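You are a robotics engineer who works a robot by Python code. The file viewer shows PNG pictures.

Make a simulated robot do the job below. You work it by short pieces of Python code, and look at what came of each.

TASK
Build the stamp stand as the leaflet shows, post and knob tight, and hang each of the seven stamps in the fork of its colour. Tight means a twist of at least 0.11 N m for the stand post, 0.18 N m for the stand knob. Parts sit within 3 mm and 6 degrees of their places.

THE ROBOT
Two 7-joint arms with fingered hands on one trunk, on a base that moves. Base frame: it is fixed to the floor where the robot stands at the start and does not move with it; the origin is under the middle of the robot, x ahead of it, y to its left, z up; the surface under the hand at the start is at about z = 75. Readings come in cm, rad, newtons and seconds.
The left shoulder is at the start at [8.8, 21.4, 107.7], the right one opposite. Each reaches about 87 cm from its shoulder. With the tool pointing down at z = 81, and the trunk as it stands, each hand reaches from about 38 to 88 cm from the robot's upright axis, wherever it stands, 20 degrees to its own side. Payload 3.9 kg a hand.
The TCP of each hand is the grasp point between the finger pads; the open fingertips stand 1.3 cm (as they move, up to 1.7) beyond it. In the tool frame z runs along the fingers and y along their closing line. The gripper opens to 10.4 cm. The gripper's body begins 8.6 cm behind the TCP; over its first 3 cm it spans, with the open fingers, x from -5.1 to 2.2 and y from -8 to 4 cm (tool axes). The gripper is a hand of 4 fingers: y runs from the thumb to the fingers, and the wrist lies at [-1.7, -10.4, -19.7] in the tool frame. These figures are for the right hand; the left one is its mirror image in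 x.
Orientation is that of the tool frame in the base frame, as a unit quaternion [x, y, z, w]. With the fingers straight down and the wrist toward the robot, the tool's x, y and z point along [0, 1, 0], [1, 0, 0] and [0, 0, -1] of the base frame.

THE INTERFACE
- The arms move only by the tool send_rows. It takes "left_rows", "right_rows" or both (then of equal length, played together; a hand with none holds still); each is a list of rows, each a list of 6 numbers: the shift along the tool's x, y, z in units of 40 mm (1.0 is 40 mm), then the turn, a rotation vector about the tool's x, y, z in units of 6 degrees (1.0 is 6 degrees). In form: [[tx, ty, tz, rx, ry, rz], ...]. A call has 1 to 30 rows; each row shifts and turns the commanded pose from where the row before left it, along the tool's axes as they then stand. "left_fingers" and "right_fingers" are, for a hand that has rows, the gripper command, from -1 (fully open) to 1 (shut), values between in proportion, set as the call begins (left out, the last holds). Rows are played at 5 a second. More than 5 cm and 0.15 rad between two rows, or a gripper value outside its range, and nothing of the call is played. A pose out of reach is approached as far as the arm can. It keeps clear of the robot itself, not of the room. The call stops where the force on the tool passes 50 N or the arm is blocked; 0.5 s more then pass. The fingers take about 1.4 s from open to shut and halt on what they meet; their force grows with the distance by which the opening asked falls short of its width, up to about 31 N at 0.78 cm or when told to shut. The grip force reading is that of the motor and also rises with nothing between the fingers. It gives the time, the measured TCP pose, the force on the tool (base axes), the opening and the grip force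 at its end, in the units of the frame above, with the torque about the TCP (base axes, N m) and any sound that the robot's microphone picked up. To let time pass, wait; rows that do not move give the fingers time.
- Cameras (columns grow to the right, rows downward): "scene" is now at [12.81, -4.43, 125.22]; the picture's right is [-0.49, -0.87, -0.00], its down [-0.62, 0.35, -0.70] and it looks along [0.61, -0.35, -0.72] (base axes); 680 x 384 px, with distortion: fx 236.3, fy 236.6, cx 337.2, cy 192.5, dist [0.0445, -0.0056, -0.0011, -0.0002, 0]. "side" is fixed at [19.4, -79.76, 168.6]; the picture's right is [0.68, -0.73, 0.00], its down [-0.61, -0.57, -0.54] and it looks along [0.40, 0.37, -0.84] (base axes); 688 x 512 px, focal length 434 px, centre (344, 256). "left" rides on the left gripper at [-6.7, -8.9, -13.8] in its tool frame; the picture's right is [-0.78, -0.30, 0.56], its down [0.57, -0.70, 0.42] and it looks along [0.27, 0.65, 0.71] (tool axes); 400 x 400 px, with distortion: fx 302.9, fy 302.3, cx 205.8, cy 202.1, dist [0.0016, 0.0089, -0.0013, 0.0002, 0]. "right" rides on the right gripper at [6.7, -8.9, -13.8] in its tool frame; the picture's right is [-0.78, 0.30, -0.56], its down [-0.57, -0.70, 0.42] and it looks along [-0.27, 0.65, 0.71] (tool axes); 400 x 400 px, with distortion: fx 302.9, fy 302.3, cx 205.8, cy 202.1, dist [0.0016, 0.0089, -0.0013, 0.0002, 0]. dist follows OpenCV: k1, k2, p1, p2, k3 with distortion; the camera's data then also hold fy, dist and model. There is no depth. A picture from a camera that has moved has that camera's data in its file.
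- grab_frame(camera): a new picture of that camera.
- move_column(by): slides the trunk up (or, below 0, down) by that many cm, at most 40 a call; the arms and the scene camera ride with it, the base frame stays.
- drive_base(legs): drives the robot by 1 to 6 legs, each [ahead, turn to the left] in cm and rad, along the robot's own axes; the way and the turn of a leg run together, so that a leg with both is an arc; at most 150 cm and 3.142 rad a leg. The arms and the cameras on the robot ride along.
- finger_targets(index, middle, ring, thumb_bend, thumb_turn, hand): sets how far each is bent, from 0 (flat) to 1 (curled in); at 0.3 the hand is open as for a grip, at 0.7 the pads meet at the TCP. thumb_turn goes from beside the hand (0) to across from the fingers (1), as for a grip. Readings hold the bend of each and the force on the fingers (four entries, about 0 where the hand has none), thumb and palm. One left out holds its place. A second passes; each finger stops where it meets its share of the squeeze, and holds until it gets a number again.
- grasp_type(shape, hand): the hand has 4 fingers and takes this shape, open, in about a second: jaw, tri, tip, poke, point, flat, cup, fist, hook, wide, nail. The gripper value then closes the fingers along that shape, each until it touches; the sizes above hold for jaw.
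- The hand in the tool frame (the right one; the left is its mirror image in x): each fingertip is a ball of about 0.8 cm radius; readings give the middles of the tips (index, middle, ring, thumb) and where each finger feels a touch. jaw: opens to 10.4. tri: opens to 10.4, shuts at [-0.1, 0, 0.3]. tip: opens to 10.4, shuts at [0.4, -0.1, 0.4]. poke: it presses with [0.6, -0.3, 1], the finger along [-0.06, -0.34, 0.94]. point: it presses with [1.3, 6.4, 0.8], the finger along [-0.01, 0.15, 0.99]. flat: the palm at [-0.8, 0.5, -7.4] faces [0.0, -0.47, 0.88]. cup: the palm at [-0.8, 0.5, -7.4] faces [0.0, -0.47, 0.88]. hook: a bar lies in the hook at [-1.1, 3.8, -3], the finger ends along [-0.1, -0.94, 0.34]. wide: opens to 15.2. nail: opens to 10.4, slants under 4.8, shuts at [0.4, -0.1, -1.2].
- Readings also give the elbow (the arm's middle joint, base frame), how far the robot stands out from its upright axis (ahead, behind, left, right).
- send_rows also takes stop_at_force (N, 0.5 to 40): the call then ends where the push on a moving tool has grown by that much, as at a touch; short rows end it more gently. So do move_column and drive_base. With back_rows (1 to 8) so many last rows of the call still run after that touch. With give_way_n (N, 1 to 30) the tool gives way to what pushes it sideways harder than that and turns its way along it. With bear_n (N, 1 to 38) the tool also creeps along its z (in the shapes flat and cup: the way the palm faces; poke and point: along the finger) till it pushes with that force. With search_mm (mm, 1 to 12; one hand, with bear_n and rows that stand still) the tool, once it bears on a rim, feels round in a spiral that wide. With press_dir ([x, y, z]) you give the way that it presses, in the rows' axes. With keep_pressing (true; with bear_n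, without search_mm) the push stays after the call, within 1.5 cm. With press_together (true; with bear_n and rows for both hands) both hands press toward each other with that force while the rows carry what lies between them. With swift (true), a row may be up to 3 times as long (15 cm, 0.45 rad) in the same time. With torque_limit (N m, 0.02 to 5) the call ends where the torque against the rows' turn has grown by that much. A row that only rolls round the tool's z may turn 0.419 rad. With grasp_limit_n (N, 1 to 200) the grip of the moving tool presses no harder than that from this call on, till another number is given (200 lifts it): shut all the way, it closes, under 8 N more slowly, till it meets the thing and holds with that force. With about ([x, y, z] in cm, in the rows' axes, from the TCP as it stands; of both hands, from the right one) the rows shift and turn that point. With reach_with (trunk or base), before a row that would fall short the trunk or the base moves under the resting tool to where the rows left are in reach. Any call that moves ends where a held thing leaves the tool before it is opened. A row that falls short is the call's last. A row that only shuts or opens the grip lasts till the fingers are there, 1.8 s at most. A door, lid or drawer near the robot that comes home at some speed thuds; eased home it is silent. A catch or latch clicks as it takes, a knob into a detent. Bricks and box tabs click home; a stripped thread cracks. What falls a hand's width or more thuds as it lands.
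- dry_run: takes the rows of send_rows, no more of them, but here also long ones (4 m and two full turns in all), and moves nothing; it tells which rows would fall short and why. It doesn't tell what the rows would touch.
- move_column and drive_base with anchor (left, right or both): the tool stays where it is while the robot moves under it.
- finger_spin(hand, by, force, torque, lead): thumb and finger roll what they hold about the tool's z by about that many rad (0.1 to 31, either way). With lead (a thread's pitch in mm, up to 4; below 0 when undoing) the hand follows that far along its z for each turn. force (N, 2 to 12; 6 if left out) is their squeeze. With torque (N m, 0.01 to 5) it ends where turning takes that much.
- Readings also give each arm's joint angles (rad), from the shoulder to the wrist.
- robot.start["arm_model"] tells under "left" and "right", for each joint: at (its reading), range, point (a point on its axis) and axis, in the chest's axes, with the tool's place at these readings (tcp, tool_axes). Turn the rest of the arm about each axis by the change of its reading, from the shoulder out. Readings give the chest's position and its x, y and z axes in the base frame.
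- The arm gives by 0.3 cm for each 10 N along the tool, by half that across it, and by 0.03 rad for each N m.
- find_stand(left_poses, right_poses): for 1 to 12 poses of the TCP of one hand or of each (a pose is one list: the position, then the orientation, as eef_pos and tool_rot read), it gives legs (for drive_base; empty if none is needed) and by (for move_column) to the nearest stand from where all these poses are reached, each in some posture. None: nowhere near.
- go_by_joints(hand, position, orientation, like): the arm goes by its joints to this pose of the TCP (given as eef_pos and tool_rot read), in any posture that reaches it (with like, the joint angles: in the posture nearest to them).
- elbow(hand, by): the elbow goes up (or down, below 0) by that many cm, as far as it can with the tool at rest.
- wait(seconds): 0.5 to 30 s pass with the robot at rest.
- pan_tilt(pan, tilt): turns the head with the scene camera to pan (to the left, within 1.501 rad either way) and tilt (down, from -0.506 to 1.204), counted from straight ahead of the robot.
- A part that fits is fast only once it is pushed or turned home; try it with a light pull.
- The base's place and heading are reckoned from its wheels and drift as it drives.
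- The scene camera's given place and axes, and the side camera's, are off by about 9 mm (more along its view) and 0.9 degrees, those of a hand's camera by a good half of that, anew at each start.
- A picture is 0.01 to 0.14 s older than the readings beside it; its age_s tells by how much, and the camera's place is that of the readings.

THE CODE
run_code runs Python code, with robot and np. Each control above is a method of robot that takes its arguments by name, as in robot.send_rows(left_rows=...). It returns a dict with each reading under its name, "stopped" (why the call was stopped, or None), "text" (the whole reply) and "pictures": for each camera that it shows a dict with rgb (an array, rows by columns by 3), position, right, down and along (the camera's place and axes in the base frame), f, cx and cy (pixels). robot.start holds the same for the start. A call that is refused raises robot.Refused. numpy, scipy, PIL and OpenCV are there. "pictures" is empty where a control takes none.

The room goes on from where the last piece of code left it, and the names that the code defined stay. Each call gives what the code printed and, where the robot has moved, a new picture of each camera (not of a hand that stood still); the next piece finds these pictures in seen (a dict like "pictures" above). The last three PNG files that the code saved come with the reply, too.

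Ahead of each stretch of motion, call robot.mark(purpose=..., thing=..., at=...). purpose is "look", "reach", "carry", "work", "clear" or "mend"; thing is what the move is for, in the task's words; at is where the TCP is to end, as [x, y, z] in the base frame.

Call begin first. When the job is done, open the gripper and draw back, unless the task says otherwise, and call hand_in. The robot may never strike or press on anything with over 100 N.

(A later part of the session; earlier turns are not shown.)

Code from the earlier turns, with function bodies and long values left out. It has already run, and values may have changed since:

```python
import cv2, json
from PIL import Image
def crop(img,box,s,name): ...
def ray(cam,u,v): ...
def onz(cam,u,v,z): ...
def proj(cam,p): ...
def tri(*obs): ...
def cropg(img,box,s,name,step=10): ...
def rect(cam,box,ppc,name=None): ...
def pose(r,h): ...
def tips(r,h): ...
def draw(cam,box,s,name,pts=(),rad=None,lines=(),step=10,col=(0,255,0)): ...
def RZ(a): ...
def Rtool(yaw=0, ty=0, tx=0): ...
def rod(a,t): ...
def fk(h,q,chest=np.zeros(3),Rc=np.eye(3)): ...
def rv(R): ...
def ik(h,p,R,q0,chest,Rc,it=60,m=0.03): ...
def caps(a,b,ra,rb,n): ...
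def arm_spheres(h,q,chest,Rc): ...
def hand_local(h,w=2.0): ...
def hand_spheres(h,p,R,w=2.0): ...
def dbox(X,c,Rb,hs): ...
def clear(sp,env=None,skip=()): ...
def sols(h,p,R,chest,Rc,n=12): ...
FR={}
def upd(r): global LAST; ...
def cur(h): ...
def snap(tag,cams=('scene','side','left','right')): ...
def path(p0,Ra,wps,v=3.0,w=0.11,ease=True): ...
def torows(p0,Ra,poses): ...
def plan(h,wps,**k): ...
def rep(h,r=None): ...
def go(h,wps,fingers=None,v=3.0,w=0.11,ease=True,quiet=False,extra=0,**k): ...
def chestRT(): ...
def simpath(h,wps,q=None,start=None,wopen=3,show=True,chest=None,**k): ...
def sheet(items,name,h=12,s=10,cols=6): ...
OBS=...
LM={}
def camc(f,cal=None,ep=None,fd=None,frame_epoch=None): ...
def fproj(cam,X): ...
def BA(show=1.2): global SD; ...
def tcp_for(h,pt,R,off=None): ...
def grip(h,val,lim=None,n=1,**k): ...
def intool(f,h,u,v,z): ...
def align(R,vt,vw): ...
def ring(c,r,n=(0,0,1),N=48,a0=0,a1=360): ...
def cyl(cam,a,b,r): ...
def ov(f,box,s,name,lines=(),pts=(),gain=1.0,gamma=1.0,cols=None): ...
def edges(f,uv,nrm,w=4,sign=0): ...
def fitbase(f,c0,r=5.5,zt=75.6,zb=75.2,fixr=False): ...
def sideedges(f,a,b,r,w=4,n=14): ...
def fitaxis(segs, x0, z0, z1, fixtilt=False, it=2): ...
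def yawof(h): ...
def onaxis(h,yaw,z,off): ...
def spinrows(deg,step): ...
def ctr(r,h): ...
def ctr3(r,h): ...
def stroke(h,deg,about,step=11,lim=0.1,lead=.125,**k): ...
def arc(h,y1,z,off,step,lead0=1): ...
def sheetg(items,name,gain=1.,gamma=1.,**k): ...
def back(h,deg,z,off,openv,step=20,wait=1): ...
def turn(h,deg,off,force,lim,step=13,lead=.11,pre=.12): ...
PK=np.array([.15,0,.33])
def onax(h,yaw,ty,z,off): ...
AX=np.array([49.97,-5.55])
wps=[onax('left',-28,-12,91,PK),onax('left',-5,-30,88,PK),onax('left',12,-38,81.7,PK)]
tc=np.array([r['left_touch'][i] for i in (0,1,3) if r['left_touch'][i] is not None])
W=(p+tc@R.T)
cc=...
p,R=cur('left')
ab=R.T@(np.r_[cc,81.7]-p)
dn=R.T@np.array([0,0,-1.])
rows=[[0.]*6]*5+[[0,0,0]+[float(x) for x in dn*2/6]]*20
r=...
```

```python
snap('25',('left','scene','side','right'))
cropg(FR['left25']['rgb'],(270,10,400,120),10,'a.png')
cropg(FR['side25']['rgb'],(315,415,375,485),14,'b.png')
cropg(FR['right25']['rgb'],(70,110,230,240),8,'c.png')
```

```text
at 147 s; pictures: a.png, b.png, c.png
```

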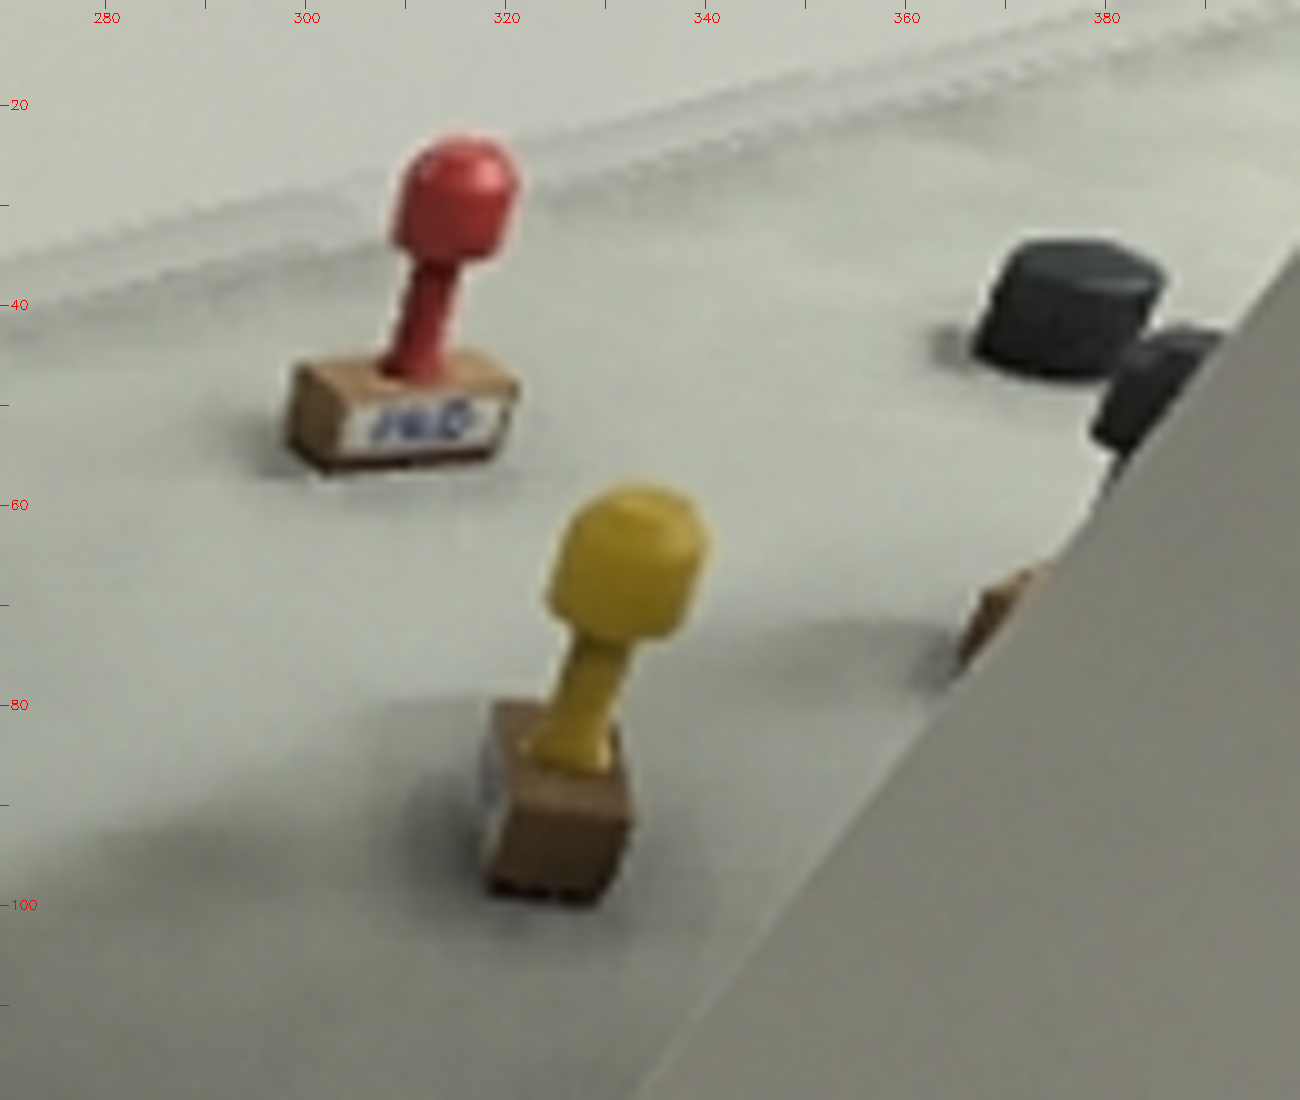

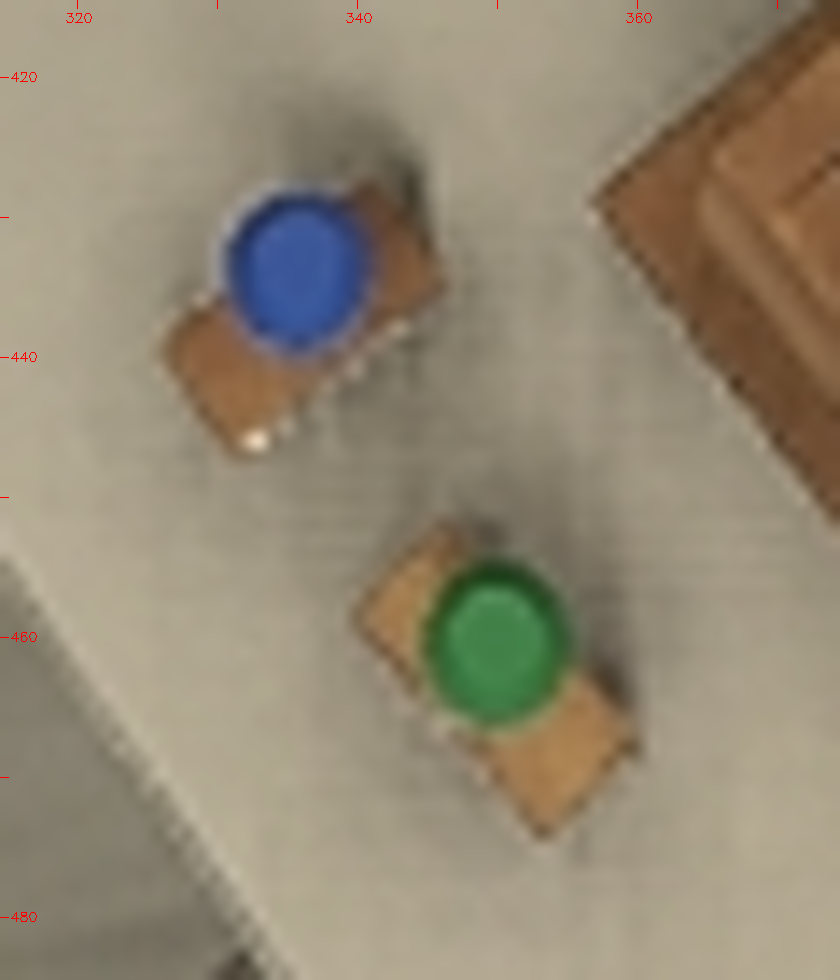

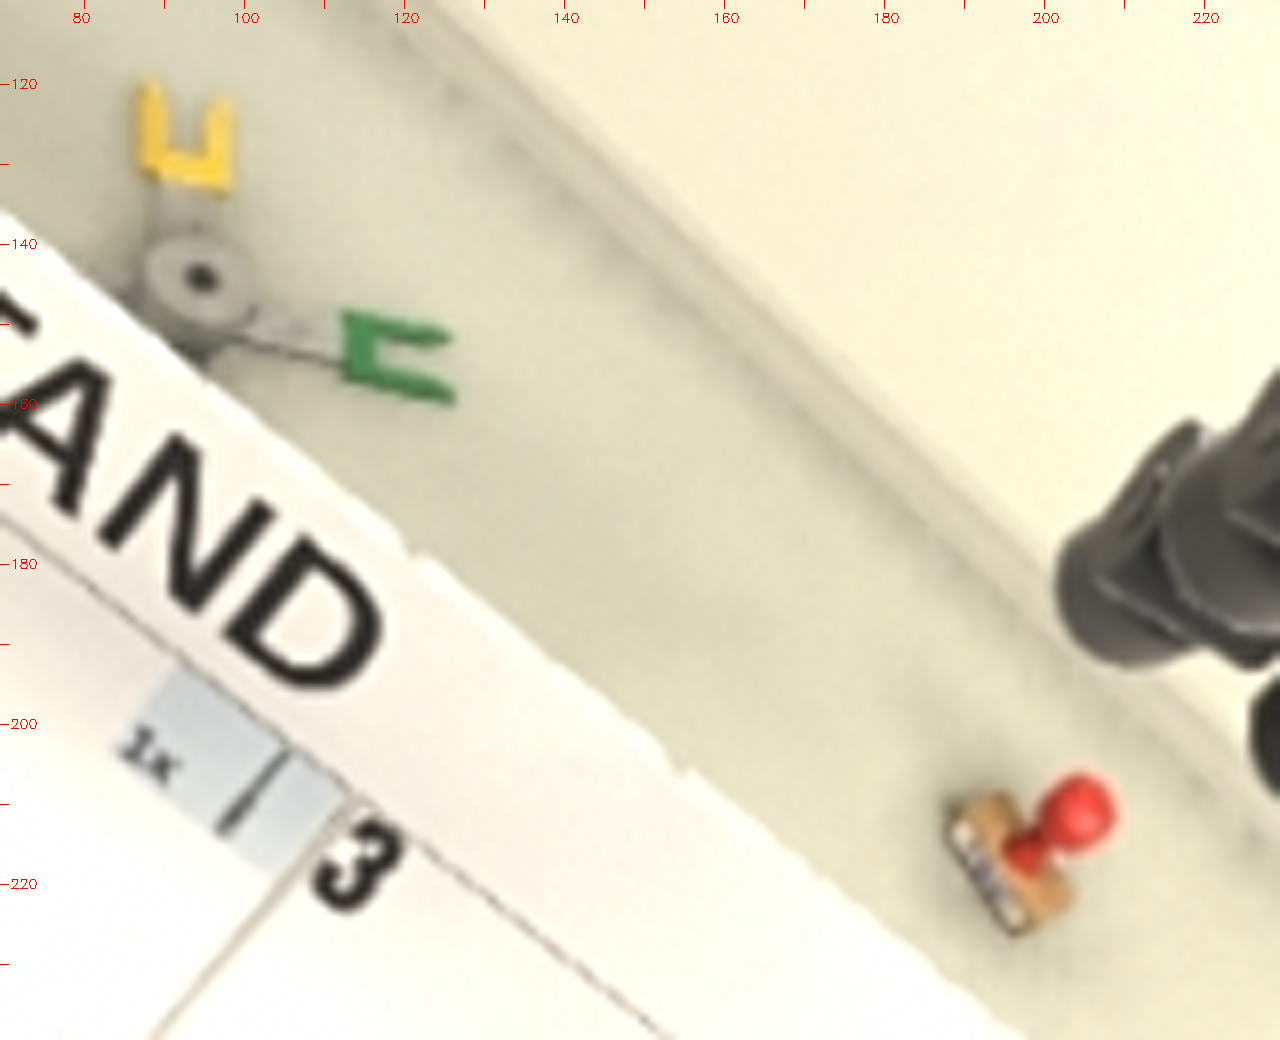

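```python
it=[(n,f,*proj(camc(f),LM[n])) for f in ['left24','left25'] for n in ['spT','s4','bb2','bb3','ft','rk2']]+[('s4','right25',*proj(camc('right25'),LM['s4']))]
sheet(it,'a.png',cols=7,s=8)
D_=camc('side25'); L_=camc('left25'); Rr=camc('right25')
print('red head',tri((D_,423.5,260),(L_,314.7,29.3),(Rr,204.3,211)), 'top',tri((D_,423.6,259),(L_,316.3,24)))
print('yel head',tri((D_,358,258),(L_,331.8,65.7)))
print('knob top',tri((D_,458,321.5),(L_,377.5,36)))
cropg(FR['side25']['rgb'],(340,240,440,320),13,'b.png')
cropg(FR['side25']['rgb'],(350,320,430,390),14,'c.png')
```

```text
red head (array([ 73.29, -55.04,  79.3 ]), array([0.2 , 0.04, 0.23])) top (array([ 73.08, -55.04,  80.01]), array([0.19, 0.19]))
yel head (array([ 62.93, -43.05,  79.23]), array([0.06, 0.06]))
knob top (array([ 67.04, -70.07,  76.51]), array([0.18, 0.18]))
at 147 s; pictures: a.png, b.png, c.png
```

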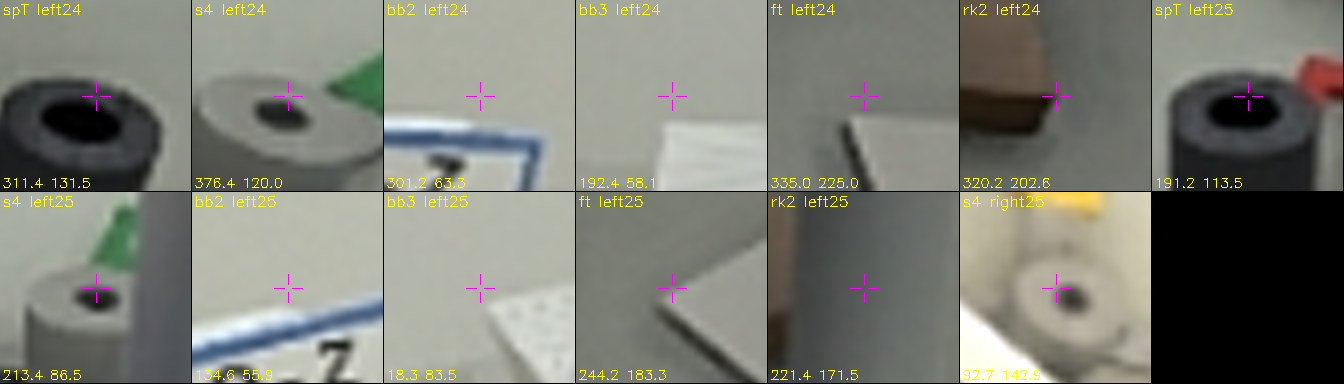

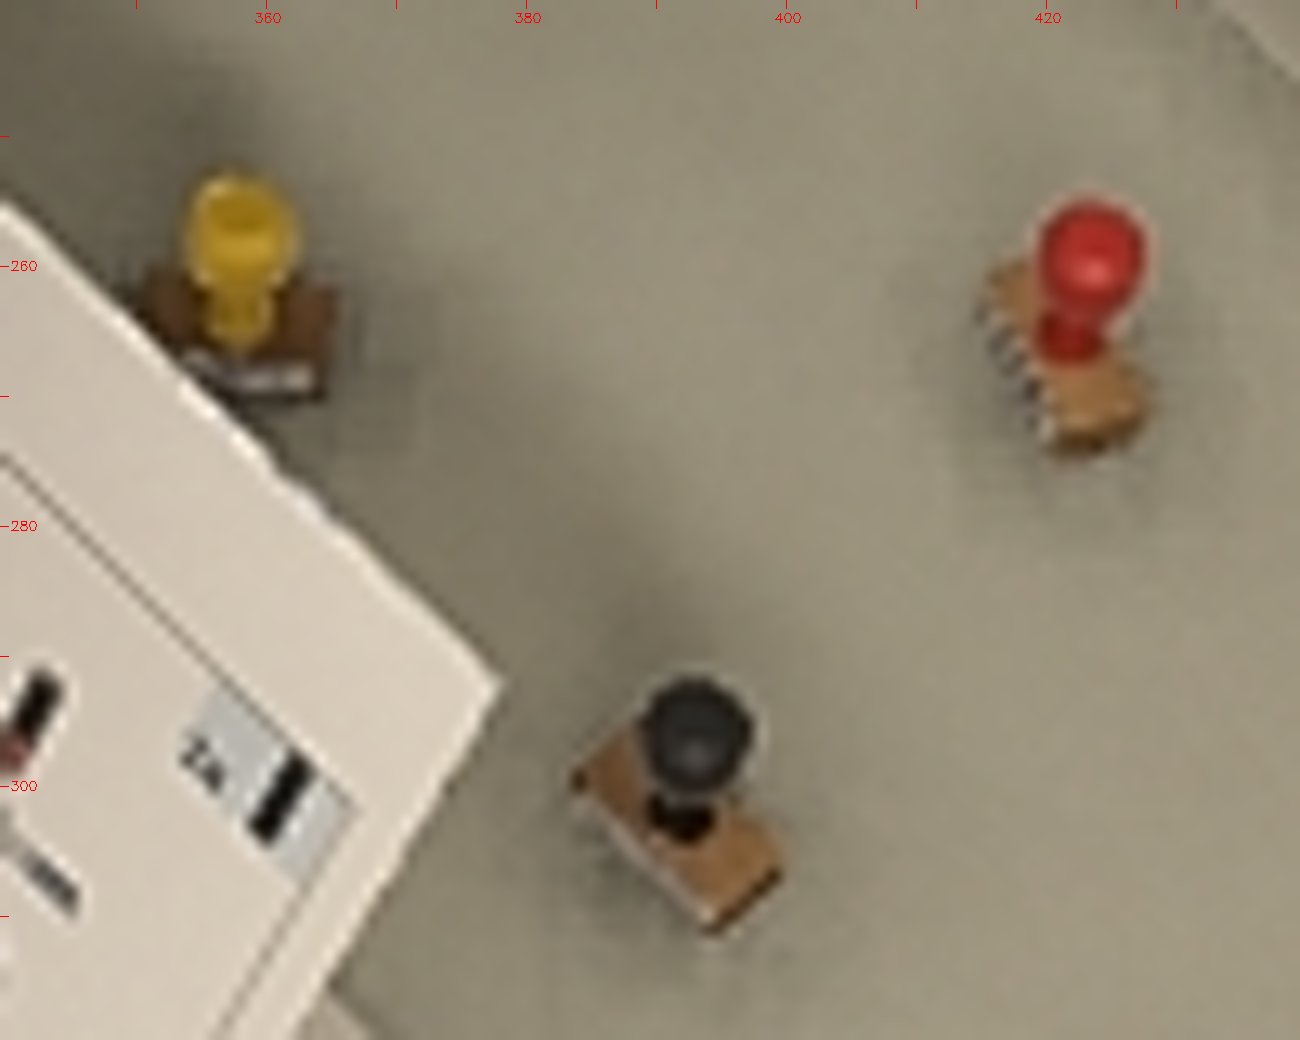

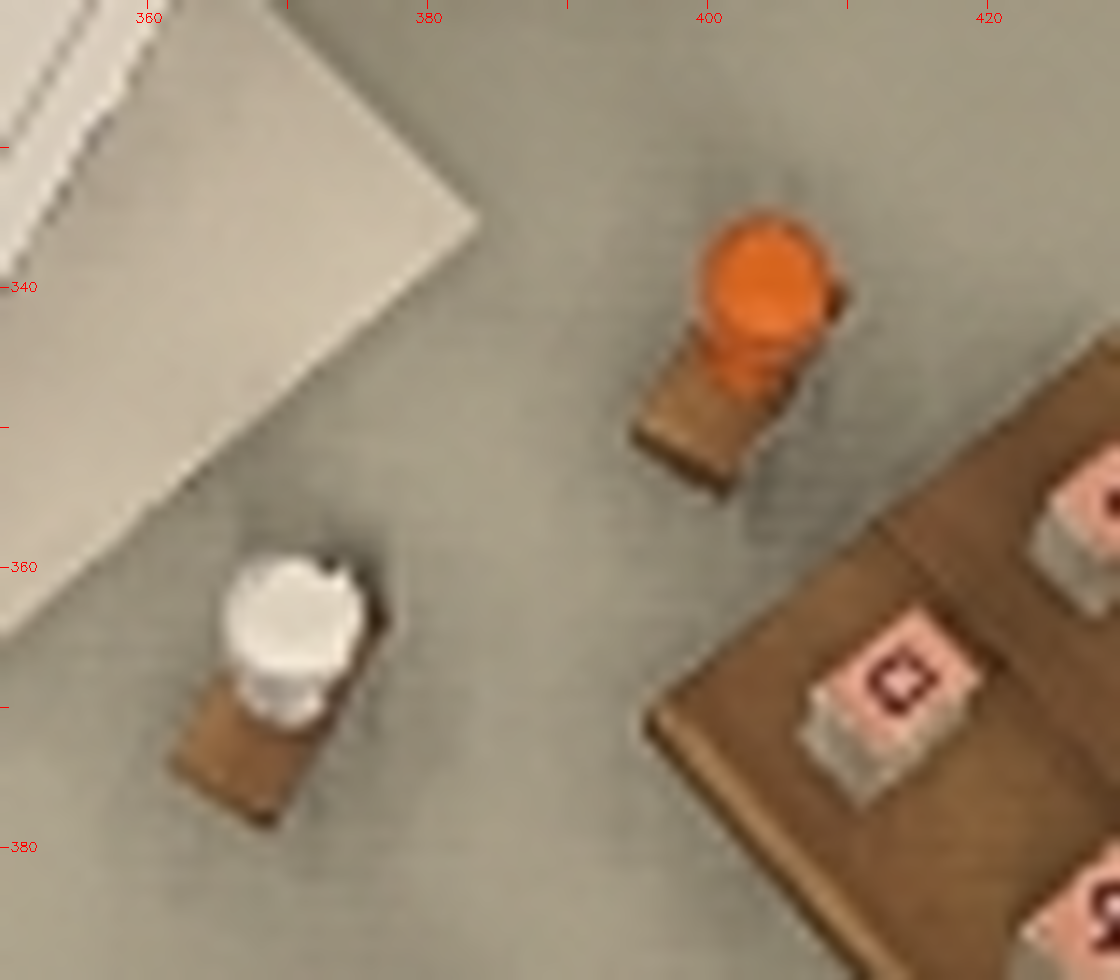

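```python
OBS+=[('spT','left24',309.6,134.6,.4),('s4','left24',375.5,122.4,.4),('bb3','left24',191.4,61.3,.5),('ft','left24',333.2,227.6,.5),('spT','left25',190.7,115.5,.4),('s4','left25',213.5,87.8,.4),('bb3','left25',18.8,85.3,.6),('ft','left25',242.3,184.5,.5),('s4','right25',94.6,144.3,.4),
 ('redS','side25',423.5,260,.5),('redS','left25',314.7,29.3,.5),('redS','right25',204.3,211,.5),('yelS','side25',358,258,.5),('yelS','left25',331.8,65.7,.5),('knob','side25',458,321.5,.5),('knob','left25',377.5,36,.5),('s3','left11',180.2,227.6,.4)]
BA()
for n in ['spT','s4','s3','redS','yelS','knob','blueS','greenS','ft','bb1','rk1']: print(n,LM[n],SD[n])
D_=camc('side25'); ST={}
E={'yellow':((358,258),(350.3,260.2),(365.5,261.8)),'red':((423.5,260),(414.8,261),(421.3,272.7)),'black':((393.2,296.3),(384.2,298.8),(394.6,310.2)),'orange':((404.2,340),(401.6,353.8),(409.8,340.5)),'white':((370.5,364),(368.7,377.6),(377,363.2)),'blue':((335.8,433.8),(331.5,447.3),(346.3,435)),'green':((350,460.4),(339.3,458.3),(353.3,474.5))}
for n,(h_,a,b) in E.items():
    a=onz(D_,*a,76.5);b=onz(D_,*b,76.5); d=b-a; ang=(np.degrees(np.arctan2(d[1],d[0]))+90)%180-90
    ST[n]=(onz(D_,*h_,79.2),ang); print(n,ST[n][0],'long axis %.0f'%ang,'len %.2f'%np.linalg.norm(d))
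for n,pts,z in [('type tray',[(396,371),(429,343),(509,429),(475,461)],76.3),('stick base',[(357,429),(385,407),(433,470),(408,494)],76),('stick top',[(376,426),(388,416),(423,459),(412,469)],82)]: print(n,[np.round(onz(D_,*p,z),1).tolist() for p in pts])
print('TR',tri((D_,378.3,292.2),(camc('scene25'),442.3,128)),'stick',tri((D_,376,426),(camc('scene0'),492.5,155.5)))
L_=camc('left25')
for n,(u,v) in dict(hl=(324.3,68),hr=(339.5,68),nl=(326,76),nr=(332,76)).items(): print(n,ray(L_,u,v)*np.linalg.norm(LM['yelS']-L_['position'])+L_['position'])
def zon(cam,u,v,xy):
    d=ray(cam,u,v);o=cam['position']; t=((np.array(xy)-o[:2])@d[:2])/(d[:2]@d[:2]); return o+t*d
for n,(u,v) in dict(top=(333.8,59.5),headbot=(330,71),blocktop=(326.3,84.5)).items(): print(n,zon(L_,u,v,LM['yelS'][:2]))
```

```text
scene [ 0.63 -0.2  -1.1 ] [-0.49  0.08 -0.18] sd [0.16 0.14 0.09] [0.16 0.16 0.1 ]
side [ 0.21 -0.37  0.46] [-0.29 -0.22  0.3 ] sd [0.37 0.32 0.32] [0.17 0.18 0.15]
left [-0.36 -0.52  0.37] [-0.17 -0.54 -0.02] sd [0.06 0.06 0.09] [0.13 0.15 0.13]
right [ 0.3   0.15 -0.58] [-0.23  0.1   0.33] sd [0.12 0.11 0.35] [0.22 0.24 0.27]
EP {0: (array([0., 0.]), np.float64(0.0))} cost 53.714806499027794
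[('tip', 'left0', [1.2, 0.7]), ('tip', 'left1', [-2.1, -0.3]), ('bb2', 'side0', [-0.3, 1.7])]
spT [ 62.94 -15.48  82.03] [0.08 0.05 0.09]
s4 [ 73.19 -29.21  76.6 ] [0.14 0.09 0.13]
s3 [59.13 12.79 76.87] [0.14 0.15 0.21]
redS [ 73.36 -55.19  79.24] [0.21 0.17 0.18]
yelS [ 63.04 -43.25  79.2 ] [0.16 0.16 0.15]
knob [ 67.2  -70.39  76.51] [0.24 0.23 0.22]
blueS [ 30.31 -67.02  79.13] [0.15 0.24 0.24]
greenS [ 28.67 -72.17  79.18] [0.15 0.27 0.24]
ft [ 57.54 -17.96  75.35] [0.09 0.06 0.13]
bb1 [ 71.87 -17.91  75.19] [0.19 0.09 0.26]
rk1 [62.25 -5.79 75.4 ] [0.11 0.07 0.19]
yellow [ 63.02 -43.26  79.2 ] long axis -54 len 3.81
red [ 73.34 -55.26  79.2 ] long axis 64 len 3.61
black [ 60.78 -56.16  79.2 ] long axis 80 len 3.73
orange [ 54.21 -64.66  79.2 ] long axis 9 len 3.69
white [ 45.23 -62.81  79.2 ] long axis 12 len 3.66
blue [ 30.27 -66.98  79.2 ] long axis -9 len 3.68
green [ 28.69 -72.16  79.2 ] long axis 87 len 3.89
type tray [[48.6, -67.3, 76.3], [58.5, -68.7, 76.3], [54.9, -91.3, 76.3], [45.3, -89.6, 76.3]]
stick base [[34.2, -69.0, 76.0], [41.3, -70.4, 76.0], [38.6, -84.7, 76.0], [32.2, -83.7, 76.0]]
stick top [[36.1, -72.0, 82.0], [39.1, -72.5, 82.0], [37.6, -81.9, 82.0], [35.0, -81.5, 82.0]]
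TR (array([ 49.22, -59.68, 101.44]), array([0.23, 0.23])) stick (array([ 37.15, -71.75,  83.15]), array([1.26, 1.26]))
hl [ 63.82 -42.74  78.76]
hr [ 62.   -43.64  79.1 ]
nl [ 63.14 -42.65  77.84]
nr [ 62.42 -43.01  77.98]
top [ 63.06 -43.25  80.07]
headbot [ 63.05 -43.25  78.44]
blocktop [ 62.95 -43.29  76.42]
at 147 s; pictures: none, as the robot has not moved
```

```python
def inx(f,h,u,v,x):
    c=camc(f); p,R=pose(FR[f]['rd'],h); R=R.as_matrix(); o=R.T@(c['position']-p); d=R.T@ray(c,u,v)
    return o+d*(x-o[0])/d[0]
for n,(u,v,x) in dict(iMCP=(228,105,-1.9),iPIP=(239,124.5,-1.6),iDIP=(238.5,133,-1.4),itip=(235.5,137,-.93),tbase=(198,107,-.5),tMCP=(197,126,-.5),tIP=(202,135.5,-.4),ttip=(208.5,140.7,0),mPIP=(230,121,1.1),mDIP=(218.5,123.5,1.1),mtip=(214,118,1.07),palmlow=(220,111,-2.2),palmback=(224,92,-1.5),palm2=(190,103,-2),cam=(156,110,-6.9)).items(): print(n,inx('side1','left',u,v,x))
def tt(f1,u1,v1,f2,u2,v2):
    X,e=tri((camc(f1),u1,v1),(camc(f2),u2,v2)); p,R=pose(FR[f1]['rd'],'left'); return R.inv().apply(X-p),e
print('iPIP',tt('left1',182,173,'side1',239.5,124.5),'iDIP',tt('left1',208,199,'side1',239,133.5),'cam',tt('scene1',238,65,'side1',156,110))
print('tIP',tt('left1',235,326,'side1',202,136),'tMCP',tt('left1',200,325,'side1',197,127),'iMCP',tt('left1',120,145,'side1',228,105))
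p,R=pose(FR['side1']['rd'],'left'); s=hand_spheres('left',p,R.as_matrix(),4.2)
draw(camc('side1'),(120,50,260,160),9,'a.png',s[:,:3],s[:,3])
```

```text
iMCP [-1.9   3.15 -8.88]
iPIP [-1.6   4.35 -3.14]
iDIP [-1.4   3.78 -0.76]
itip [-0.93  2.93  0.52]
tbase [-0.5  -2.78 -9.12]
tMCP [-0.5  -4.29 -4.64]
tIP [-0.4  -3.98 -1.81]
ttip [ 0.   -3.03  0.36]
mPIP [ 1.1   2.84 -2.47]
mDIP [ 1.1   0.25 -2.6 ]
mtip [ 1.07 -0.32 -4.32]
palmlow [-2.2   1.21 -8.17]
palmback [ -1.5    3.09 -11.78]
palm2 [ -2.    -3.99 -11.55]
cam [ -6.9  -10.06 -15.34]
iPIP (array([-1.83,  4.42, -3.24]), array([0.05, 0.05])) iDIP (array([-1.78,  3.81, -0.85]), array([0.05, 0.05])) cam (array([ -7.18, -10.02, -15.65]), array([0.09, 0.09]))
tIP (array([-1.17, -4.09, -2.23]), array([0.11, 0.11])) tMCP (array([-1.12, -4.4 , -4.8 ]), array([0.08, 0.08])) iMCP (array([-1.38,  3.13, -8.05]), array([0.36, 0.36]))
at 147 s; pictures: a.png
```

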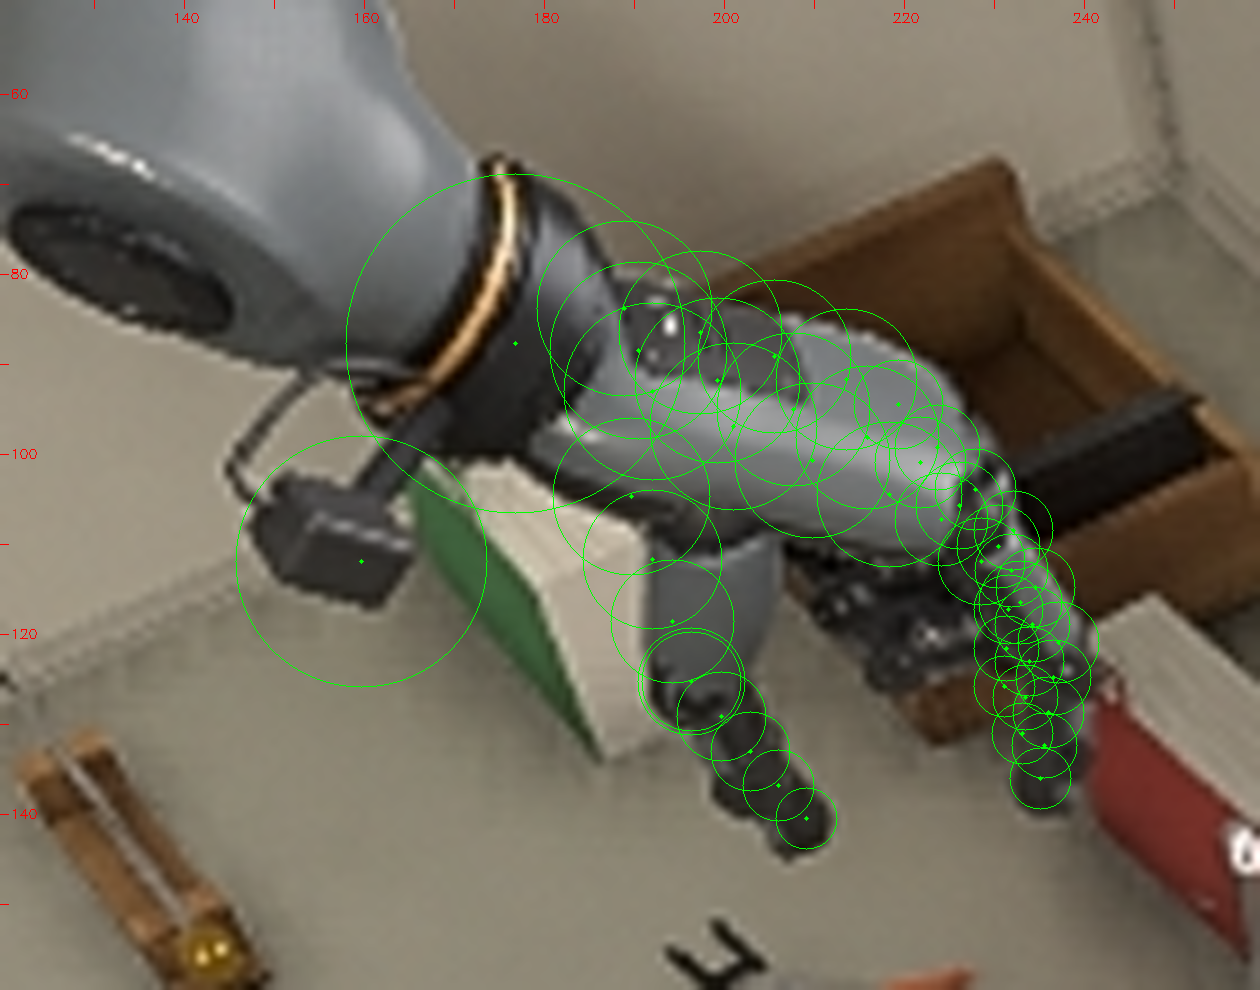

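```python
def topview(f,c,z,half,ppc,name=None,gain=1.,gamma=1.,ang=0,marks=()):
    cam=camc(f); a=np.arange(-half,half,1/ppc); A,B=np.meshgrid(a,a); Rz=RZ(ang)
    pts=np.stack([A,-B,np.zeros_like(A)],-1)@Rz.T+np.r_[c[:2],z]
    uv=fproj(cam,pts.reshape(-1,3)).reshape(A.shape+(2,)).astype(np.float32)
    im=cv2.remap(cam['rgb'],uv[...,0],uv[...,1],cv2.INTER_CUBIC); im=(np.clip(im/255.*gain,0,1)**gamma*255).astype(np.uint8)
    for k in range(-int(half),int(half)+1):
        X=int((k+half)*ppc)
        cv2.line(im,(X,0),(X,10),(255,0,0),1);cv2.line(im,(0,X),(10,X),(255,0,0),1); cv2.putText(im,str(k),(X-5,24),0,.45,(255,0,0),1); cv2.putText(im,str(-k),(12,X+5),0,.45,(255,0,0),1)
        for j in range(-int(half),int(half)+1): cv2.circle(im,(X,int((j+half)*ppc)),1,(255,0,255),-1)
    for l in marks:
        q=(np.array(l)[:,:2]-c[:2])@Rz[:2,:2]; q=np.c_[(q[:,0]+half)*ppc,(half-q[:,1])*ppc]; cv2.polylines(im,[(q*16).astype(np.int32)],False,(0,255,0),1,cv2.LINE_AA,4)
    if name: Image.fromarray(im).save(name)
    return im
topview('left3',LM['s4'],75.35,8,60,'a.png'); topview('left7',LM['s3'],75.35,8,60,'b.png'); topview('left24',LM['s4'],75.35,8,60,'c.png')
```

```text
at 147 s; pictures: a.png, b.png, c.png
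```

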